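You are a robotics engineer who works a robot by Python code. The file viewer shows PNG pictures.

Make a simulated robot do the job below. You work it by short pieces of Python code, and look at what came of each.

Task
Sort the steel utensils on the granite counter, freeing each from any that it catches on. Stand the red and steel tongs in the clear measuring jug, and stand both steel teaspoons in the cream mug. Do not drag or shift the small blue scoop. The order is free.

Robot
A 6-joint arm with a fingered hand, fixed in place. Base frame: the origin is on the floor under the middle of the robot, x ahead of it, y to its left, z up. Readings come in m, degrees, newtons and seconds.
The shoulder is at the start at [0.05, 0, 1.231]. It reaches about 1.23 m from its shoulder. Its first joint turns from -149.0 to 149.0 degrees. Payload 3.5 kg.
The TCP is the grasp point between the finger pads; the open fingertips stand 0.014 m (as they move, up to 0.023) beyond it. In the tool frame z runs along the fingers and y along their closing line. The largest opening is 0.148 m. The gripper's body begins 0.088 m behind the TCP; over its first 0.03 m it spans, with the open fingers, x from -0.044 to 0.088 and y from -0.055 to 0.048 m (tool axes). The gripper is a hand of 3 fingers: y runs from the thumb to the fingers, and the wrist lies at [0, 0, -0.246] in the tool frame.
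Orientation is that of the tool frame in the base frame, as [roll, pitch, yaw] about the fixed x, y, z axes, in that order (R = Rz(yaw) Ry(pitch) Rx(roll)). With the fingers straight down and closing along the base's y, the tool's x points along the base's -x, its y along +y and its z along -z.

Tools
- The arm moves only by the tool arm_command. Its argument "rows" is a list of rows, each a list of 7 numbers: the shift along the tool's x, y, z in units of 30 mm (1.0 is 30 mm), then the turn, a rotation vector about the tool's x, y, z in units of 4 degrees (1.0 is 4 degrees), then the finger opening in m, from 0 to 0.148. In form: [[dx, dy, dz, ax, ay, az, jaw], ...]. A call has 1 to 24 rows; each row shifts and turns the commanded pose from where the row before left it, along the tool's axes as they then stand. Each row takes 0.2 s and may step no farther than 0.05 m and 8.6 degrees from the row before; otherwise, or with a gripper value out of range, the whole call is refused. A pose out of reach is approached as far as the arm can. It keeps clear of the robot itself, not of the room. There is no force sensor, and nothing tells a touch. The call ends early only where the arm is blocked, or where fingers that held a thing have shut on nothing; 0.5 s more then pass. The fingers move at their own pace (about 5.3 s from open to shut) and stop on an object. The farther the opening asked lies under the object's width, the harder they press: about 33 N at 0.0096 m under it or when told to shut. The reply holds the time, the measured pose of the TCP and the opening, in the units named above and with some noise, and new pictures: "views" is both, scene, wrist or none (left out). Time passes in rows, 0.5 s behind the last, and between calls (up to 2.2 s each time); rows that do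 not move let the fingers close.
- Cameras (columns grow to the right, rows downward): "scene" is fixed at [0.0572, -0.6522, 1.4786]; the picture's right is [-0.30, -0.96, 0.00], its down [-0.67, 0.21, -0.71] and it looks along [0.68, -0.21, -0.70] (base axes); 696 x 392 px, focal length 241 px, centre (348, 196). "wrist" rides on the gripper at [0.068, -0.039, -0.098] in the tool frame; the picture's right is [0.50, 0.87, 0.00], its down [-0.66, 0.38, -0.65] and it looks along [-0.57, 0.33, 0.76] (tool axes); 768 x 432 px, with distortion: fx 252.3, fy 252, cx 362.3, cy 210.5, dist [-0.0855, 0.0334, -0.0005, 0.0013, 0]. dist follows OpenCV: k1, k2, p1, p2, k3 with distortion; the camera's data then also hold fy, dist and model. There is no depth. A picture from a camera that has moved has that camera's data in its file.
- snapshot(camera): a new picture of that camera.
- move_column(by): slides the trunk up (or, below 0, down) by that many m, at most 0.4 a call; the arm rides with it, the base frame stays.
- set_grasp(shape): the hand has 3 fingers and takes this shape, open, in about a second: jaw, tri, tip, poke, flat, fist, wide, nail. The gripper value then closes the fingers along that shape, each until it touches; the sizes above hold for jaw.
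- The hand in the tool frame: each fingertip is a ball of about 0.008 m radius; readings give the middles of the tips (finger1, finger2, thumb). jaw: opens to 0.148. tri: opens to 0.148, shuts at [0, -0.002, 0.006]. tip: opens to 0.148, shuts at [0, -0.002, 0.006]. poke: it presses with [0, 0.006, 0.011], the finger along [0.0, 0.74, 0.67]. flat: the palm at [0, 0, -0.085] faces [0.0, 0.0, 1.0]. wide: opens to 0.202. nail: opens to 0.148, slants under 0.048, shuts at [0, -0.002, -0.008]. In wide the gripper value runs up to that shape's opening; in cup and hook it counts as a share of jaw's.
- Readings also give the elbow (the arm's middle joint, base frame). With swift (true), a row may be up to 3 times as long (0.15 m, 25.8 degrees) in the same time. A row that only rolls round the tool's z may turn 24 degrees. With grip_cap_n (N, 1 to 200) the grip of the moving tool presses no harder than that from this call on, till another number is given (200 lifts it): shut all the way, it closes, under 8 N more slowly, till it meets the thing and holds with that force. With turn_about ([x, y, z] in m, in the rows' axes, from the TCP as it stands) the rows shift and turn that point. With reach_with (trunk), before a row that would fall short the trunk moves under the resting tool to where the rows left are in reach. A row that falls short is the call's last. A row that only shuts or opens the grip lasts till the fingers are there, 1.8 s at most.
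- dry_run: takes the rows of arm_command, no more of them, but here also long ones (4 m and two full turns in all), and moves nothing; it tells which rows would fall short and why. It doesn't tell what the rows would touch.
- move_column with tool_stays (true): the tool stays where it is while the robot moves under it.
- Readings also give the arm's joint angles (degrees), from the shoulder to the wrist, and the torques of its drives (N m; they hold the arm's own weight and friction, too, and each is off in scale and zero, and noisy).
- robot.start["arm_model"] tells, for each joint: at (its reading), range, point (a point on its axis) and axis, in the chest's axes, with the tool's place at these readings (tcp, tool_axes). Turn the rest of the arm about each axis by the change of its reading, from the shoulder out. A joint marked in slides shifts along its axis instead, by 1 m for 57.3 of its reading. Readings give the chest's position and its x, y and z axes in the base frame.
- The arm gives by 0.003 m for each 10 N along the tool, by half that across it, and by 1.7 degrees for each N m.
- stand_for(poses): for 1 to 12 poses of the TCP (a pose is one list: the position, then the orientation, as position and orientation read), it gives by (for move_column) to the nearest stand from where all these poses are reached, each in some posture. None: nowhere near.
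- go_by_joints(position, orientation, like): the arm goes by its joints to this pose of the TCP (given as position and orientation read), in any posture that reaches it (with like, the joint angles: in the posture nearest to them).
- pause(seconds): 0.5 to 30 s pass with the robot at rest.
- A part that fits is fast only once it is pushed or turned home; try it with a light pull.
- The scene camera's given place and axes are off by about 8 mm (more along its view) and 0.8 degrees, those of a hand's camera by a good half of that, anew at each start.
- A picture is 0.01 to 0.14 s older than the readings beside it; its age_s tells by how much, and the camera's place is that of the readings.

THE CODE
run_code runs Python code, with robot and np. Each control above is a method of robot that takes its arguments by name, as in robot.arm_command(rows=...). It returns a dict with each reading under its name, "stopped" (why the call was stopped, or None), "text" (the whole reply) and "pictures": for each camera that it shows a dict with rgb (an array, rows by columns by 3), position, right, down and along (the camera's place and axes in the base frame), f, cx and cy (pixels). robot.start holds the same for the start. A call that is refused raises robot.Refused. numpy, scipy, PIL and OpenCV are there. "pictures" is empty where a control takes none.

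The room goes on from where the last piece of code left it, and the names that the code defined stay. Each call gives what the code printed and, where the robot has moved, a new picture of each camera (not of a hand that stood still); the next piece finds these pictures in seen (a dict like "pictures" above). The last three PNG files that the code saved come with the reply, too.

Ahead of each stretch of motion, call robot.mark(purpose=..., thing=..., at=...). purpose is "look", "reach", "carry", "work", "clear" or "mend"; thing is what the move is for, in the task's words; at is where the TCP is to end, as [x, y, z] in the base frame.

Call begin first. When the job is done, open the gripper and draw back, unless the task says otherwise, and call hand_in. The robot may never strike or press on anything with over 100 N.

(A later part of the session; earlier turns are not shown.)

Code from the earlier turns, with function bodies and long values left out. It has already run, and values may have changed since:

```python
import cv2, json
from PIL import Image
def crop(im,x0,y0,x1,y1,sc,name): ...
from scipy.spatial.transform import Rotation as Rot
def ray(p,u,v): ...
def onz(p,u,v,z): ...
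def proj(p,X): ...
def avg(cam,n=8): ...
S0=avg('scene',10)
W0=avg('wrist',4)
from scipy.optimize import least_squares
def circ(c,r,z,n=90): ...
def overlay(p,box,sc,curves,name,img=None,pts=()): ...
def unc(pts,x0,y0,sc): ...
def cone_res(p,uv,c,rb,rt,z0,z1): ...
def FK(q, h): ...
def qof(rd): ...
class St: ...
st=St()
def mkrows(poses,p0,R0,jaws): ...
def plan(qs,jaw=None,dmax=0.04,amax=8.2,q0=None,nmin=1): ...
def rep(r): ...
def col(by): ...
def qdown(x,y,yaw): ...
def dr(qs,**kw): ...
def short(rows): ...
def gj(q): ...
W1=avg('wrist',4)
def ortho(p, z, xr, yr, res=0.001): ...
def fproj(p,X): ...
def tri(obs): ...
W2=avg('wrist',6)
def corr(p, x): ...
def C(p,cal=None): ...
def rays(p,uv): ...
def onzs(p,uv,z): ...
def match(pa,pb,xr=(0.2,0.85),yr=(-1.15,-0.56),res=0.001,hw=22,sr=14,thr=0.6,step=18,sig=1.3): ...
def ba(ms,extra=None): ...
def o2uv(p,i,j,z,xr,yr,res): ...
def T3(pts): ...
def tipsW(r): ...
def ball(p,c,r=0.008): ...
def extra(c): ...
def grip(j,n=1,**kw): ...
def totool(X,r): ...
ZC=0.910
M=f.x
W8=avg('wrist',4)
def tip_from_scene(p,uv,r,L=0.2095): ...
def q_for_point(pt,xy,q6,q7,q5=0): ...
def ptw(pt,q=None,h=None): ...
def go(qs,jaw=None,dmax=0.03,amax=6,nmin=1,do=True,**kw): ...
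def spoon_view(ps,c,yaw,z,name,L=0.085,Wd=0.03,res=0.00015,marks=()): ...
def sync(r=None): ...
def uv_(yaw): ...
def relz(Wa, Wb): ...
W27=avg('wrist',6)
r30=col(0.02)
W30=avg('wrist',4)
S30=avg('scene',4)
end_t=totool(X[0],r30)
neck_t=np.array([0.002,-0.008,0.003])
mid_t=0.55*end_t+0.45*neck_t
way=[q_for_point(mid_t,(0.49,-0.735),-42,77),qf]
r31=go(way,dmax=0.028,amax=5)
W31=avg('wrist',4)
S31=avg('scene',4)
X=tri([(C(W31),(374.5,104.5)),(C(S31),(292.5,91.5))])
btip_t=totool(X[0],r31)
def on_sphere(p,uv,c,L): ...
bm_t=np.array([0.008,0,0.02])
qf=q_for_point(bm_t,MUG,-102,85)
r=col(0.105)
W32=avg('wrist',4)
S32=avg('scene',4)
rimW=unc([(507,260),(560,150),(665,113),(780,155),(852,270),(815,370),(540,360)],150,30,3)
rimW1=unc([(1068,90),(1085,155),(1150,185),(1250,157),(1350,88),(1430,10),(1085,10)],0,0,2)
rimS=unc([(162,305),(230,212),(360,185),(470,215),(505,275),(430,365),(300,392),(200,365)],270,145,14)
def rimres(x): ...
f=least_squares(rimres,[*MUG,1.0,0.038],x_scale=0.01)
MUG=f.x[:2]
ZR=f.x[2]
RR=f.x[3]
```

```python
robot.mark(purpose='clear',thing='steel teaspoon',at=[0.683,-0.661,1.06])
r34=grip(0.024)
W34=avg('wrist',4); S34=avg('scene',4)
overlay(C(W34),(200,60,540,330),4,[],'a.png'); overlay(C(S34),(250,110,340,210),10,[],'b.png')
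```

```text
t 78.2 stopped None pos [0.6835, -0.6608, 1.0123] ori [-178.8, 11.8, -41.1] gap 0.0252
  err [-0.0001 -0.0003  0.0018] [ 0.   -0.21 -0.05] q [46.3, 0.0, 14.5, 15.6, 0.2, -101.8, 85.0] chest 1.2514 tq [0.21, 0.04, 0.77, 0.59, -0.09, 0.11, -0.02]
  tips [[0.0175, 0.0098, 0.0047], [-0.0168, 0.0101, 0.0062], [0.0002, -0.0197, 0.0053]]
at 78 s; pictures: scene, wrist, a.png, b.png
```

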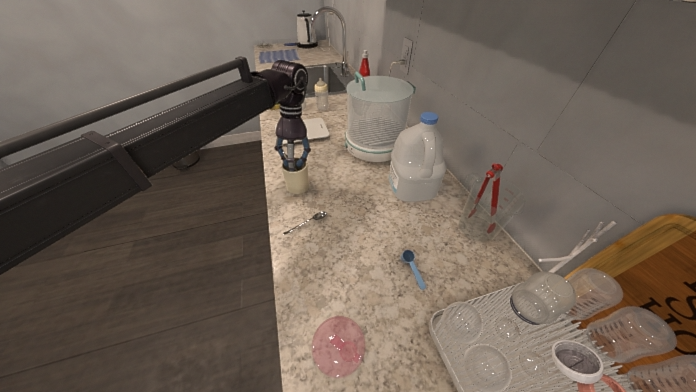

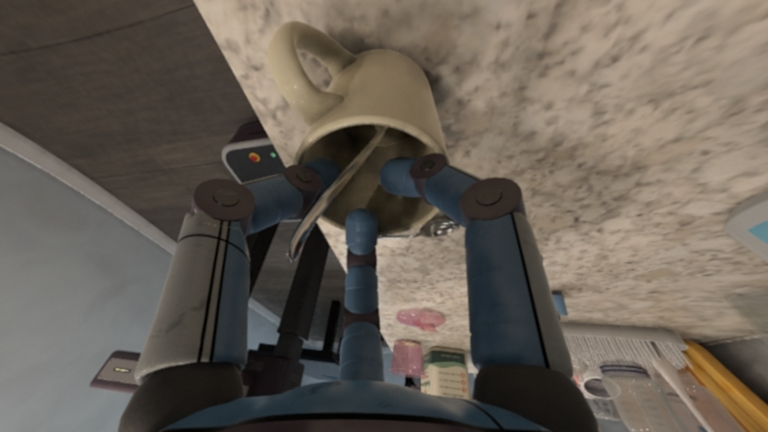

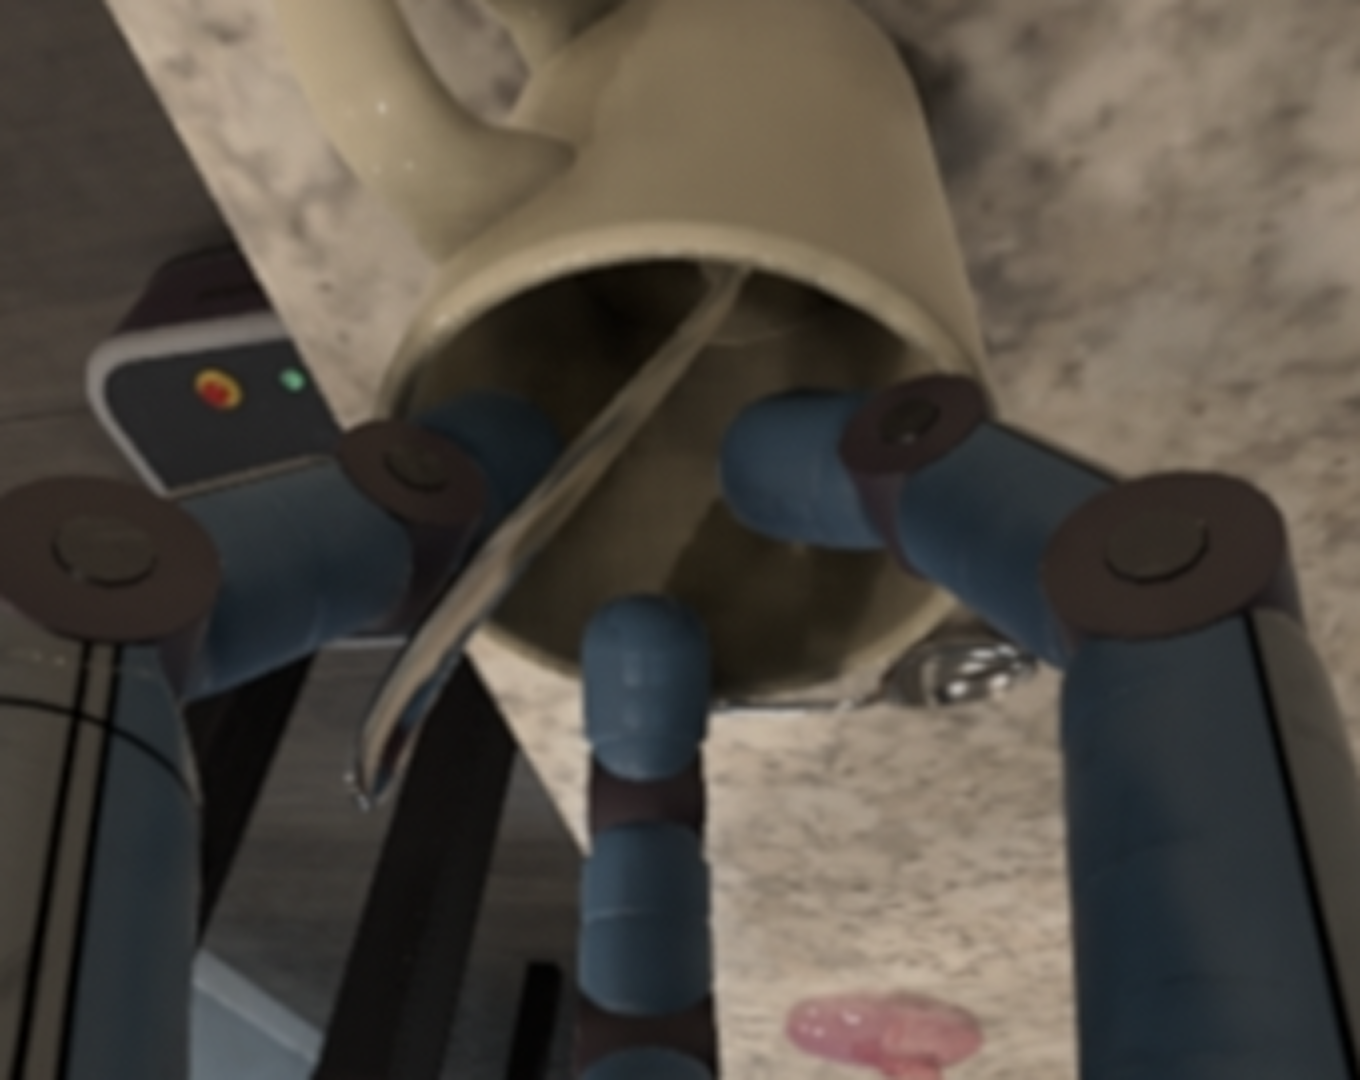

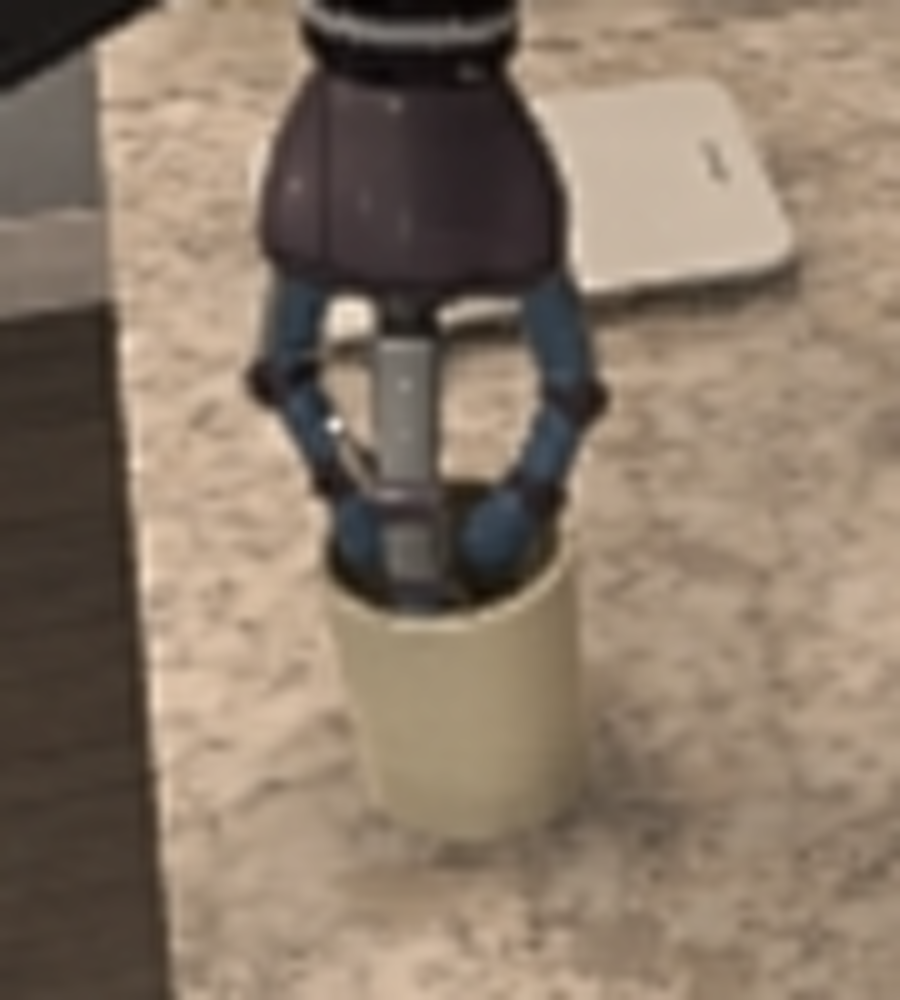

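```python
robot.mark(purpose='clear',thing='steel teaspoon',at=[0.683,-0.661,1.075])
r35=col(0.065)
W35=avg('wrist',4); S35=avg('scene',6)
overlay(C(W35),(200,0,540,270),4,[circ(MUG,RR,ZR)],'a.png'); overlay(C(S35),(250,110,340,210),10,[circ(MUG,RR,ZR)],'b.png')
bk1=spoon_view([S35,W1,W2,W8],(0.516,-0.663),-76,ZC+0.0095,'c.png',Wd=0.021)
```

```text
t 79.4 stopped None pos [0.684, -0.6618, 1.0747] ori [-178.7, 12.0, -41.1] gap 0.0243
  err [ 0.0004 -0.0013 -0.0008] [ 0.21 -0.12 -0.07] q [46.3, 0.0, 14.5, 15.7, 0.2, -101.9, 85.0] chest 1.3165 tq [0.11, 0.02, -0.43, -0.5, 0.02, -0.13, -0.02]
  tips [[0.0171, 0.0101, 0.0057], [-0.0168, 0.0101, 0.0062], [0.0002, -0.0197, 0.0053]]
at 79 s; pictures: scene, wrist, a.png, b.png, c.png
```

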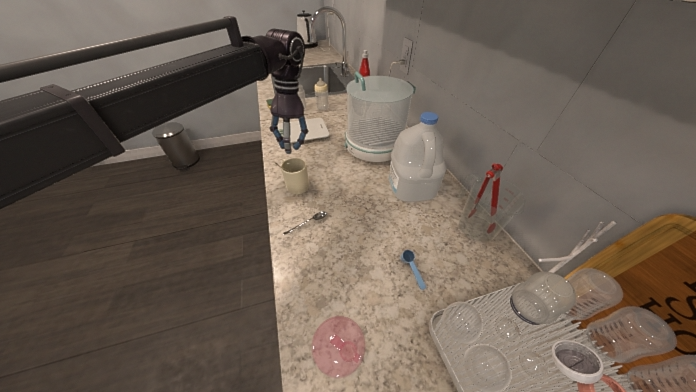

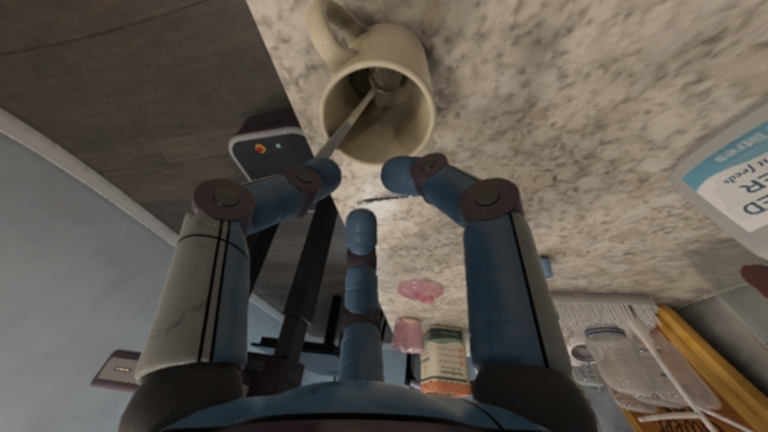

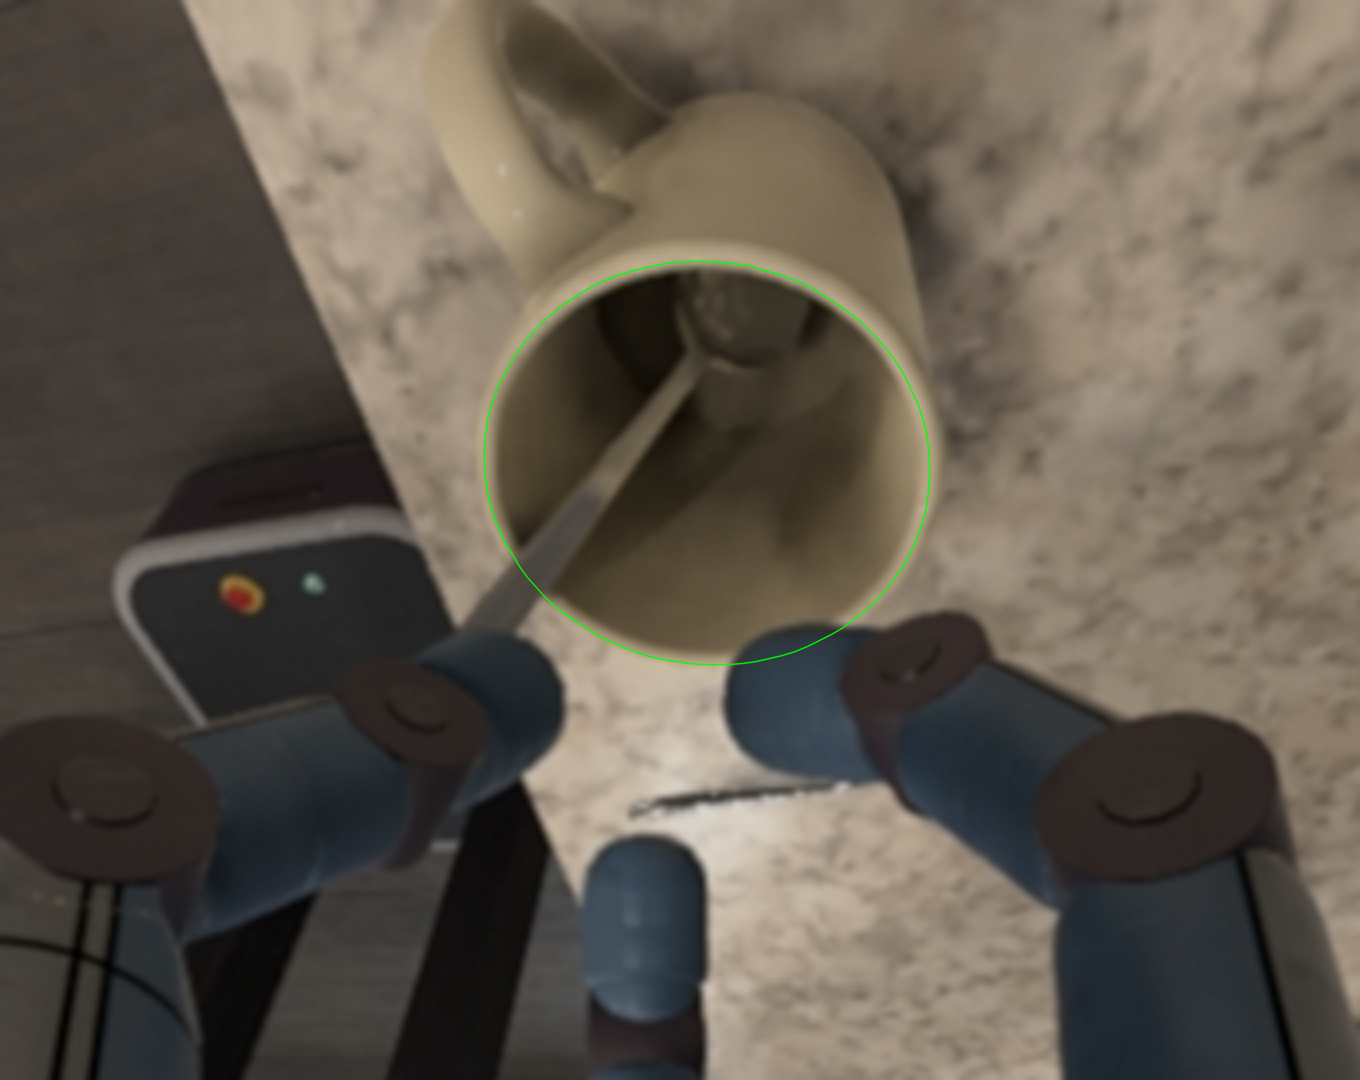

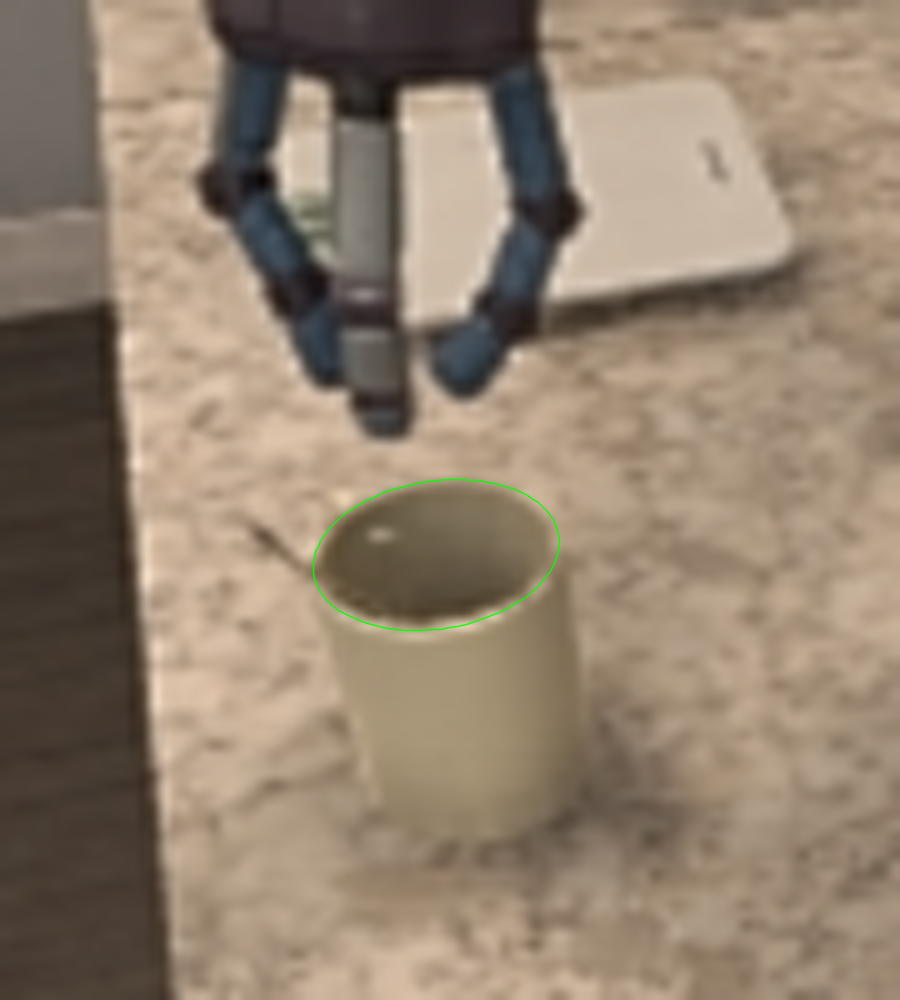

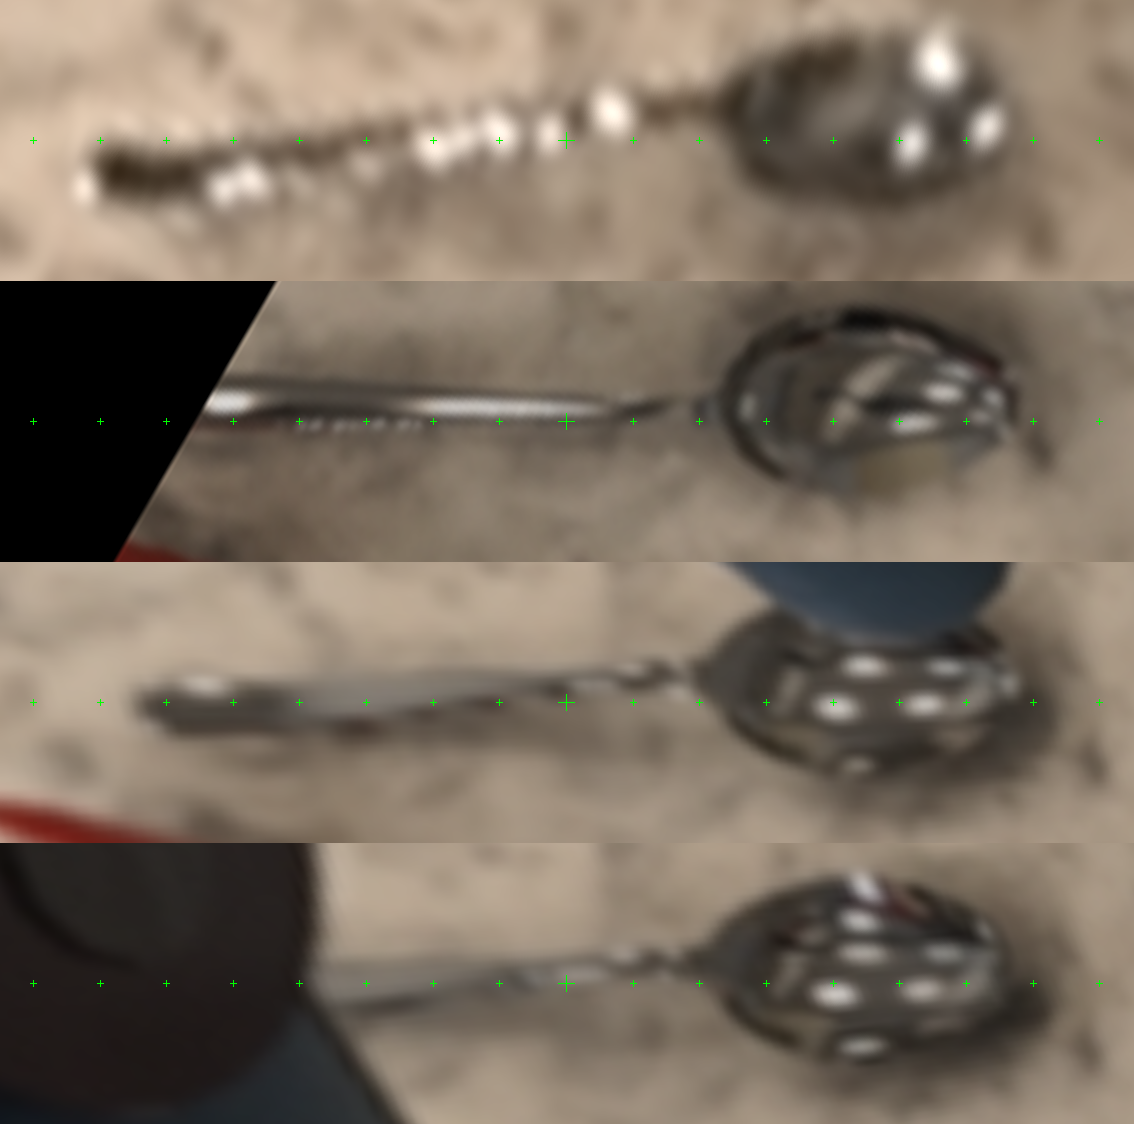

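```python
u,v=uv_(-76); bc=np.array([0.516,-0.663])+0.0435*u-0.0028*v; g1=bc+0.003*v
qg=qdown(*g1,-74.7); print(g1,qg)
robot.mark(purpose='reach',thing='second steel teaspoon',at=[*g1.round(3).tolist(),0.9245])
r36=go([qg],0.052,dmax=0.025,grip_cap_n=30)
W36=avg('wrist',6); S36=avg('scene',4)
T=tipsW(r36); T2=T.copy(); T2[:,2]=ZC+0.009
overlay(C(W36),(250,30,470,230),5,[ball(C(W36),c) for c in T2],'a.png')
```

```text
[ 0.52632954 -0.70525625] [ 55.96493767   0.85104419   0.         -90.         108.73506233]
plan rows 7 k 1 dz 0 ok True
t 81.4 stopped None pos [0.523, -0.7051, 1.0708] ori [-179.8, 0.1, -74.6] gap 0.0514
  err [-0.0033  0.0002  0.0007] [ 0.15 -0.17  0.1 ] q [56.2, 0.0, 11.2, 12.3, 0.2, -89.9, 108.4] chest 1.3158 tq [0.71, 0.01, 0.83, 0.74, 0.0, -0.06, 0.05]
  tips [[0.0299, 0.0171, 0.0058], [-0.0291, 0.0171, 0.006], [0.0003, -0.0344, 0.0058]]
at 81 s; pictures: scene, wrist, a.png
```

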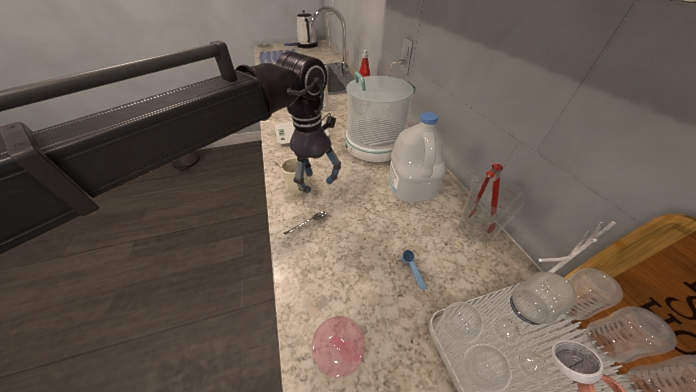

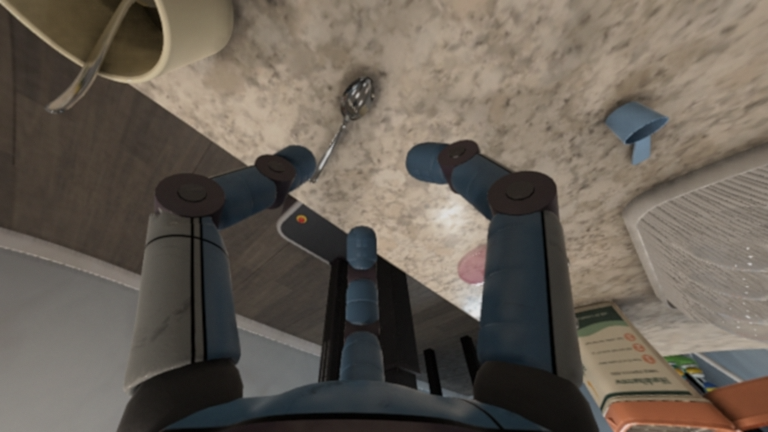

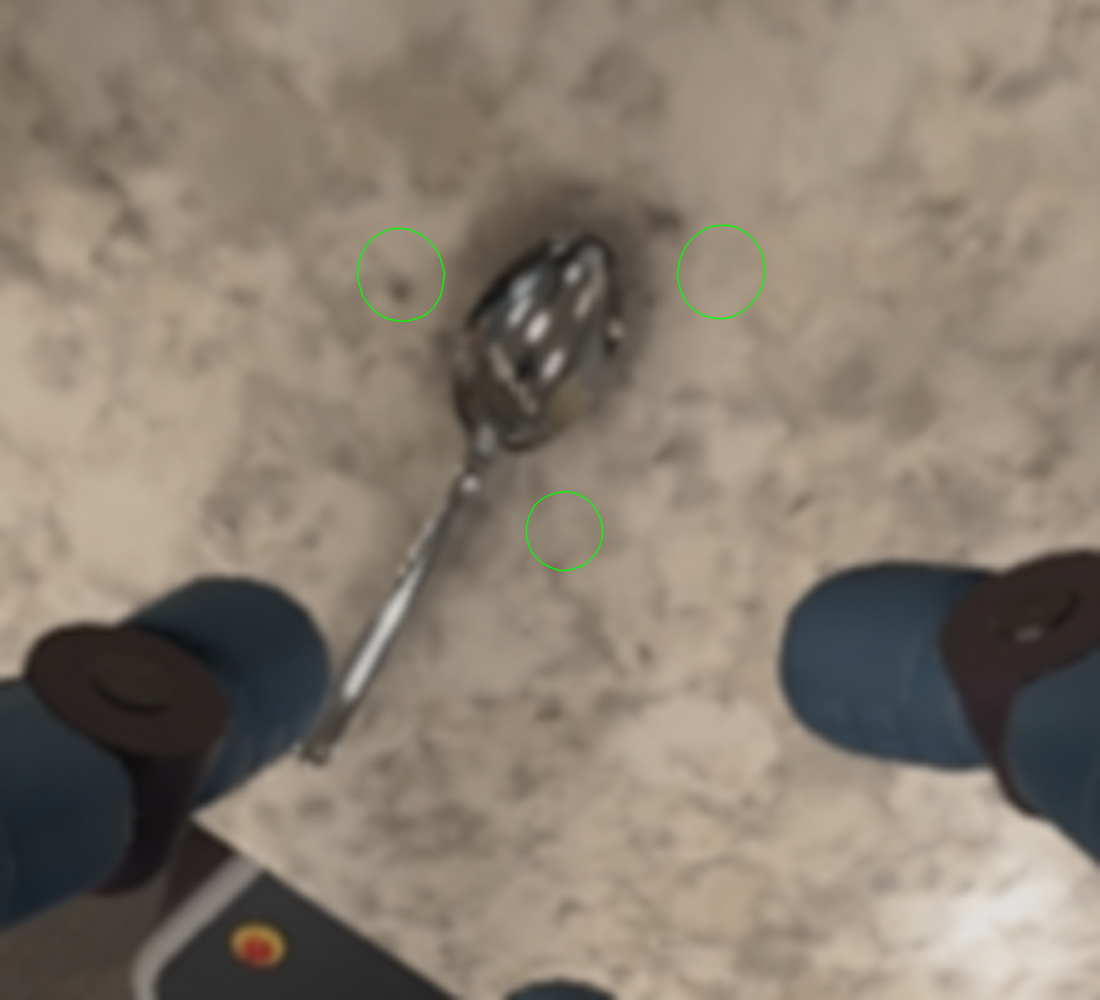

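```python
r37=col(1.1699-st.h)
W37=avg('wrist',6); S37=avg('scene',4)
def toolcam(p,r):
    R=Rot.from_euler('xyz',r['orientation'],degrees=True).inv(); q=dict(p)
    q['position']=R.apply(p['position']-r['position'])
    for k in('right','down','along'): q[k]=R.apply(p[k])
    return q
TC=toolcam(W0,robot.start); TC['position']=np.array([0.068,-0.039,-0.098])
def tc(W): q=dict(TC); q['rgb']=W['rgb']; return q
def toolview(Ws,z,name,xr=(-0.125,0.045),yr=(-0.035,0.03),res=0.00015):
    A,B=np.meshgrid(np.arange(*xr,res),np.arange(*yr,res)); P=np.stack([A.ravel(),B.ravel(),np.full(A.size,z)],1); out=[]
    uv=fproj(C(TC),P).reshape(*A.shape,2).astype(np.float32)
    for W in Ws:
        im=cv2.remap(W['rgb'],uv[...,0],uv[...,1],cv2.INTER_CUBIC)
        for s in np.arange(-0.12,0.041,0.01): cv2.drawMarker(im,(int((s-xr[0])/res),int(-yr[0]/res)),(0,255,0),cv2.MARKER_CROSS,7 if abs(s)>1e-6 else 17,1)
        out.append(im)
    Image.fromarray(np.vstack(out)).save(name)
toolview([W27,W37],0.005,'a.png')
```

```text
t 83.5 stopped None pos [0.5232, -0.7069, 0.9251] ori [-179.8, 0.0, -74.8] gap 0.0516
  err [-0.0031 -0.0016  0.0009] [ 0.05 -0.19 -0.1 ] q [56.2, 0.0, 11.2, 12.3, 0.1, -90.0, 108.6] chest 1.1701 tq [-0.73, -0.02, -0.69, -0.8, 0.0, -0.07, 0.03]
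  tips [[0.0299, 0.0171, 0.0058], [-0.0291, 0.0171, 0.006], [0.0003, -0.0344, 0.0058]]
at 84 s; pictures: scene, wrist, a.png
```

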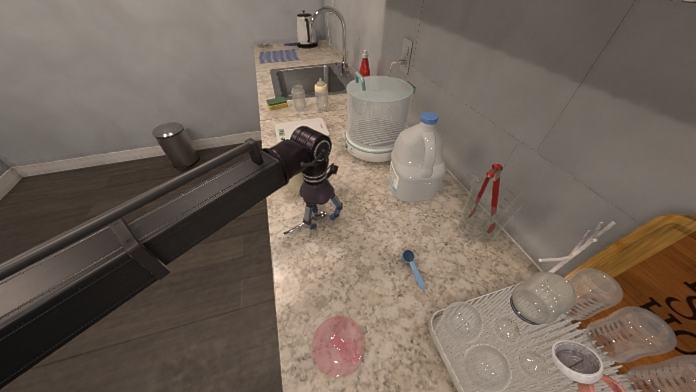

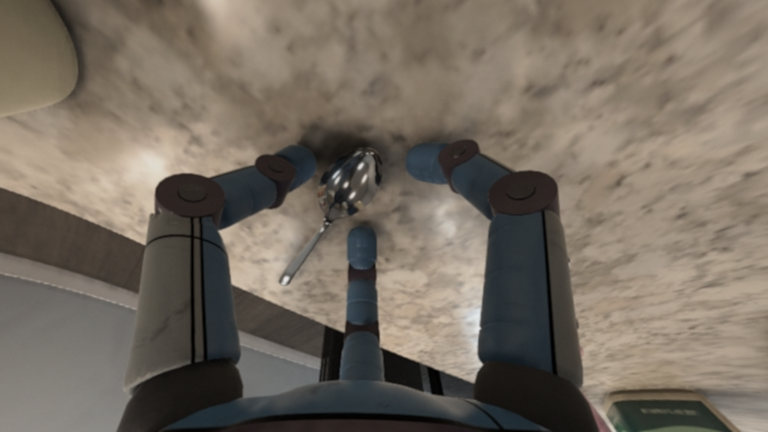

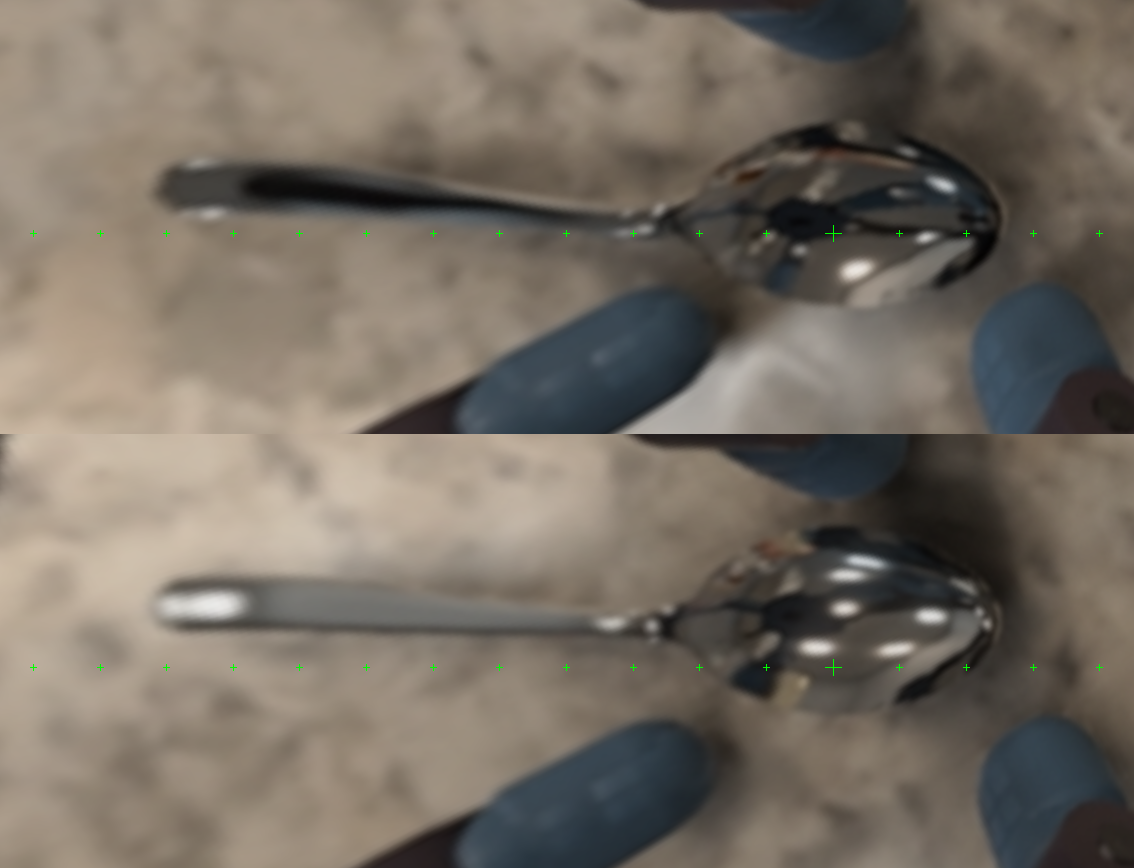

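```python
p=FK(st.q,st.h)[0][:2]-0.0038*v
r38=go([qdown(*p,-73.9)],0.052)
W38=avg('wrist',4)
toolview([W27,W38],0.005,'a.png')
```

```text
plan rows 1 k 1 dz 0 ok True
t 84.3 stopped None pos [0.5253, -0.7056, 0.9254] ori [180.0, 0.0, -74.3] gap 0.0524
  err [-0.0047 -0.0013  0.0012] [-0.   0.  -0.4] q [55.9, 0.0, 11.2, 12.3, -0.1, -90.0, 108.2] chest 1.17 tq [-2.71, 0.01, 0.65, 0.85, 0.55, -0.06, -0.15]
  tips [[0.0292, 0.0194, 0.0055], [-0.0291, 0.0171, 0.006], [-0.0002, -0.033, 0.0058]]
at 84 s; pictures: scene, wrist, a.png
```

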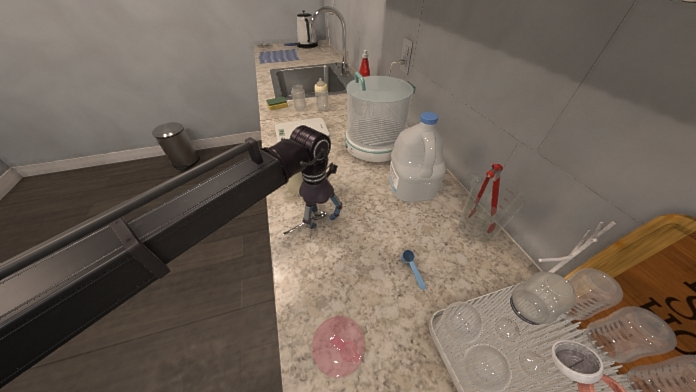

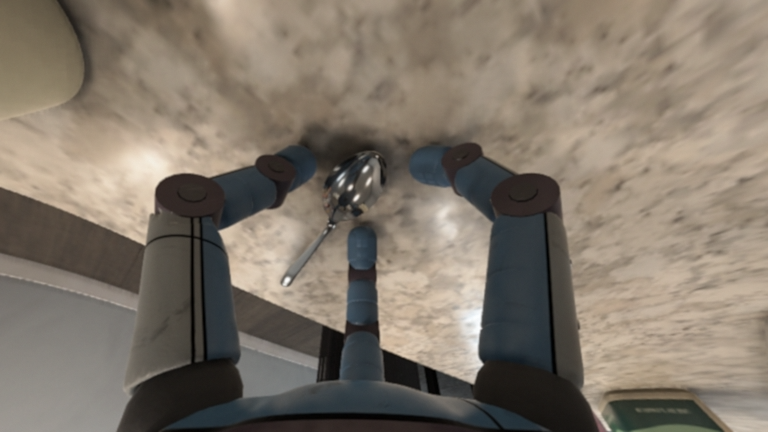

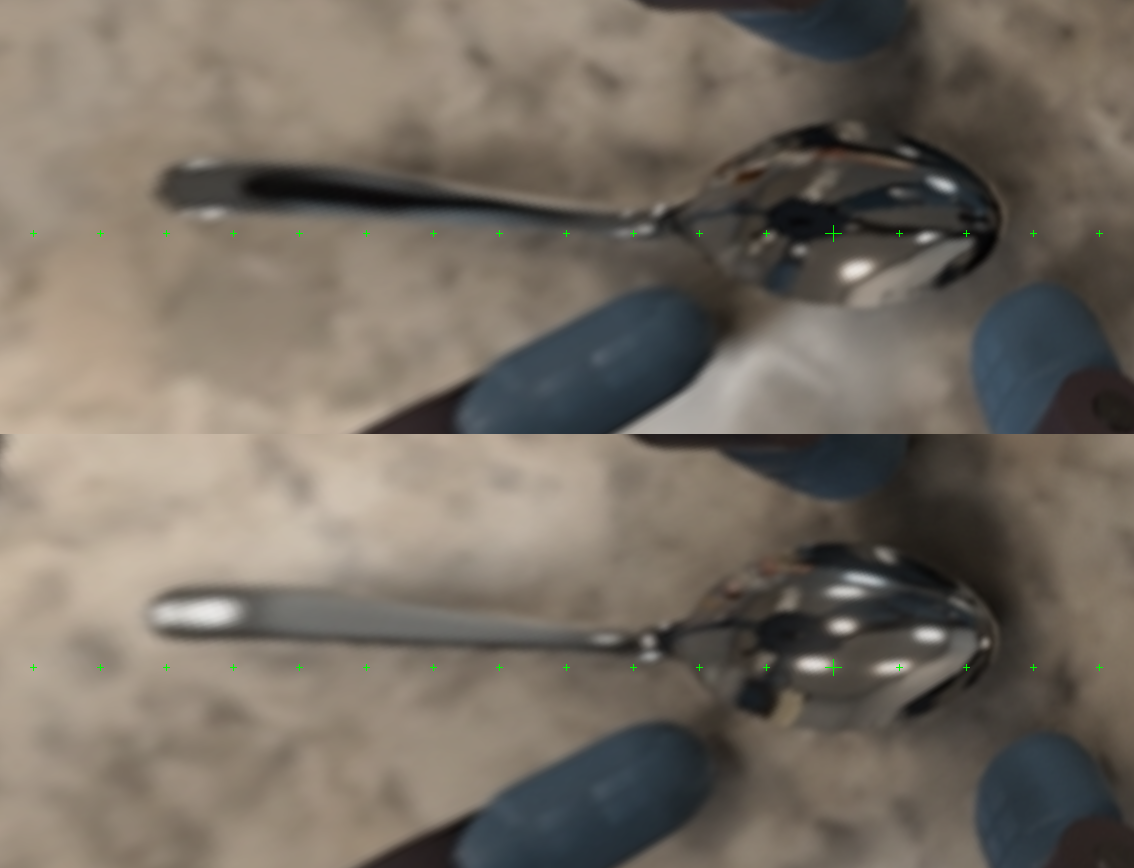

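```python
r39=col(0.0008)
W39=avg('wrist',4)
r40=grip(0.0,2,grip_cap_n=5)
W40=avg('wrist',4); S40=avg('scene',4)
toolview([W27,W39],0.005,'a.png')
overlay(C(W40),(200,60,540,330),4,[],'b.png')
```

```text
t 84.7 stopped None pos [0.5273, -0.706, 0.9252] ori [-180.0, 0.1, -74.1] gap 0.052
  err [-0.0027 -0.0017  0.0002] [ 0.1   0.03 -0.2 ] q [55.9, 0.0, 11.2, 12.3, 0.0, -90.1, 108.1] chest 1.17 tq [-1.24, 0.0, 0.82, 0.46, 0.36, -0.04, -0.09]
  tips [[0.0296, 0.0174, 0.0053], [-0.0291, 0.0171, 0.006], [-0.0002, -0.033, 0.0058]]
t 86.8 stopped None pos [0.5269, -0.7052, 0.9252] ori [-179.9, 0.0, -73.9] gap 0.0258
  err [-0.0031 -0.0009  0.0002] [ 0.03 -0.1   0.  ] q [55.9, 0.0, 11.2, 12.4, 0.2, -90.1, 108.0] chest 1.1706 tq [-0.26, 0.0, -0.14, -0.16, -0.01, 0.04, 0.0]
  tips [[0.0173, 0.0097, 0.004], [-0.0157, 0.0084, 0.0041], [0.0003, -0.0162, 0.005]]
at 87 s; pictures: scene, wrist, a.png, b.png
```

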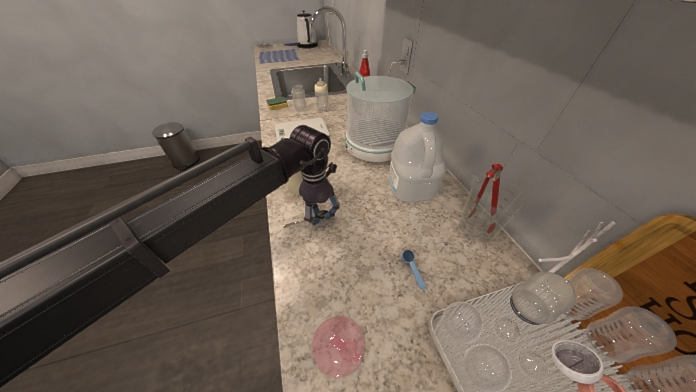

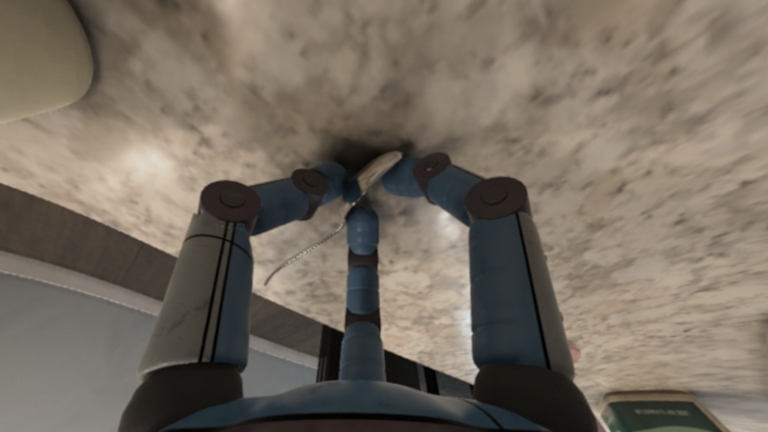

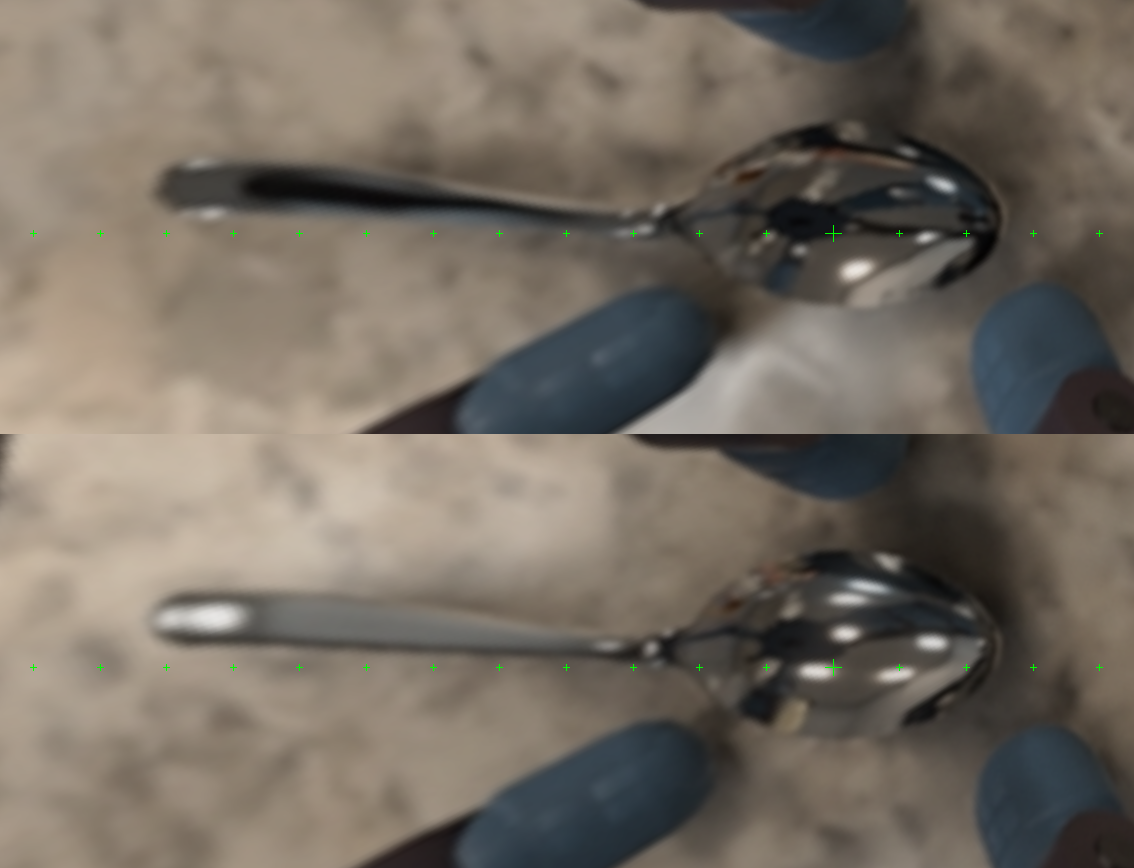

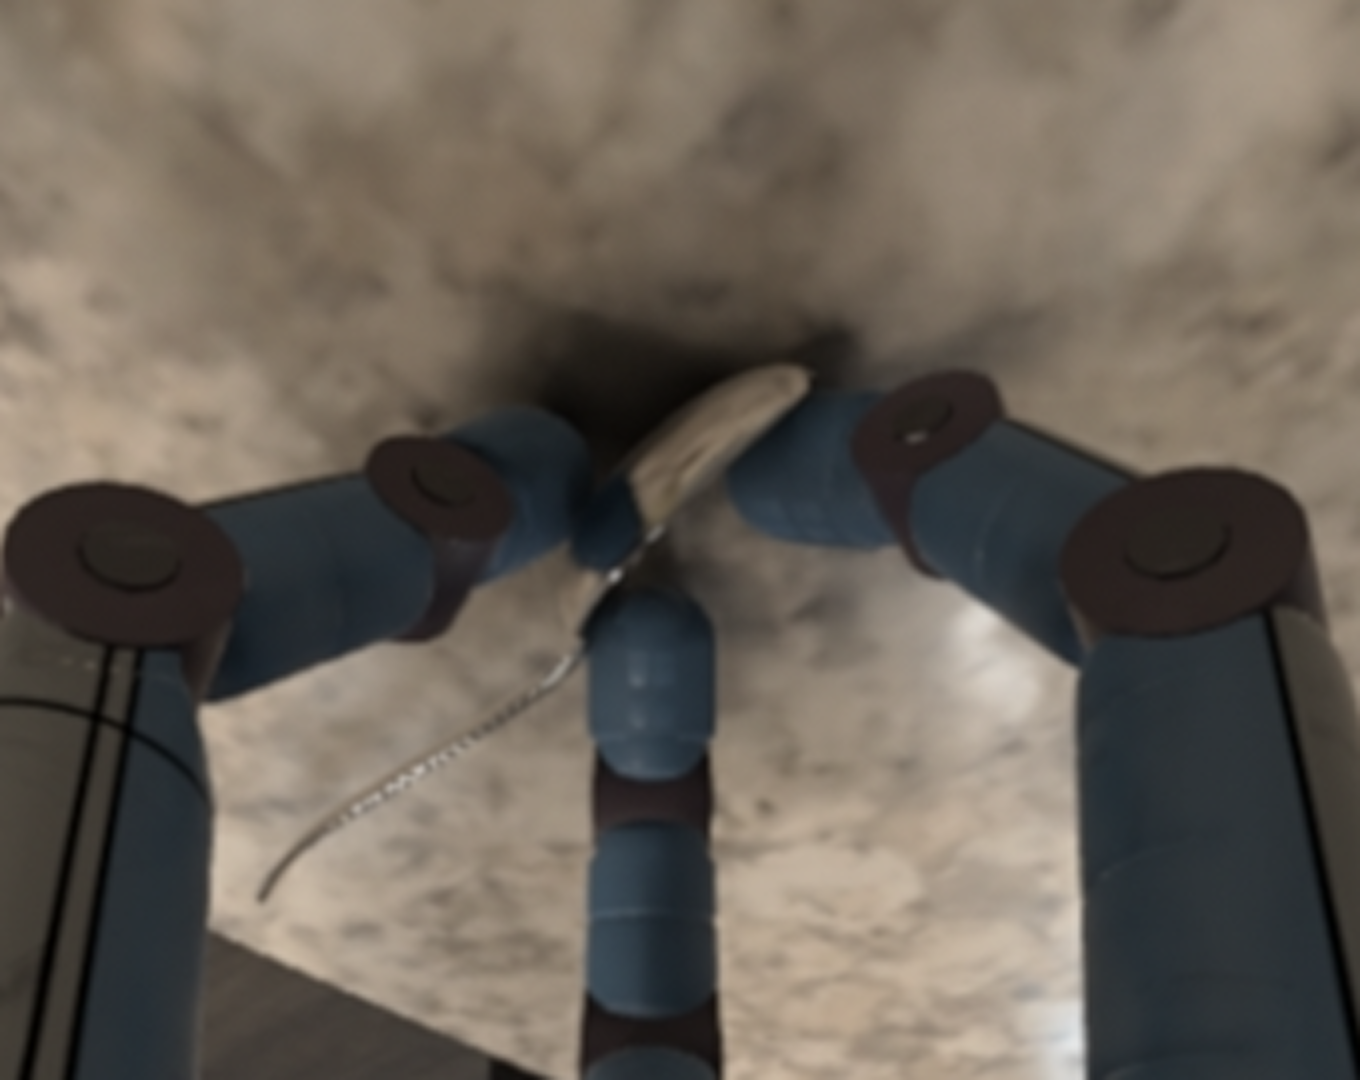

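```python
robot.mark(purpose='carry',thing='second steel teaspoon',at=[0.683,-0.661,1.05])
r41=col(0.02)
W41=avg('wrist',4); S41=avg('scene',4)
overlay(C(W41),(200,60,540,330),4,[],'a.png'); crop(S41['rgb'],265,170,365,260,10,'b.png')
```

```text
t 87.9 stopped None pos [0.5278, -0.7054, 0.9444] ori [-179.9, 0.0, -74.0] gap 0.0207
  err [-0.0022 -0.0011 -0.0006] [ 0.03 -0.1  -0.1 ] q [55.9, 0.0, 11.2, 12.4, 0.2, -90.1, 108.0] chest 1.1916 tq [0.04, 0.0, -0.44, 0.04, 0.01, 0.01, 0.0]
  tips [[0.0157, 0.0105, 0.0051], [-0.0133, 0.0076, 0.0042], [0.0004, -0.0132, 0.0046]]
at 88 s; pictures: scene, wrist, a.png, b.png
```

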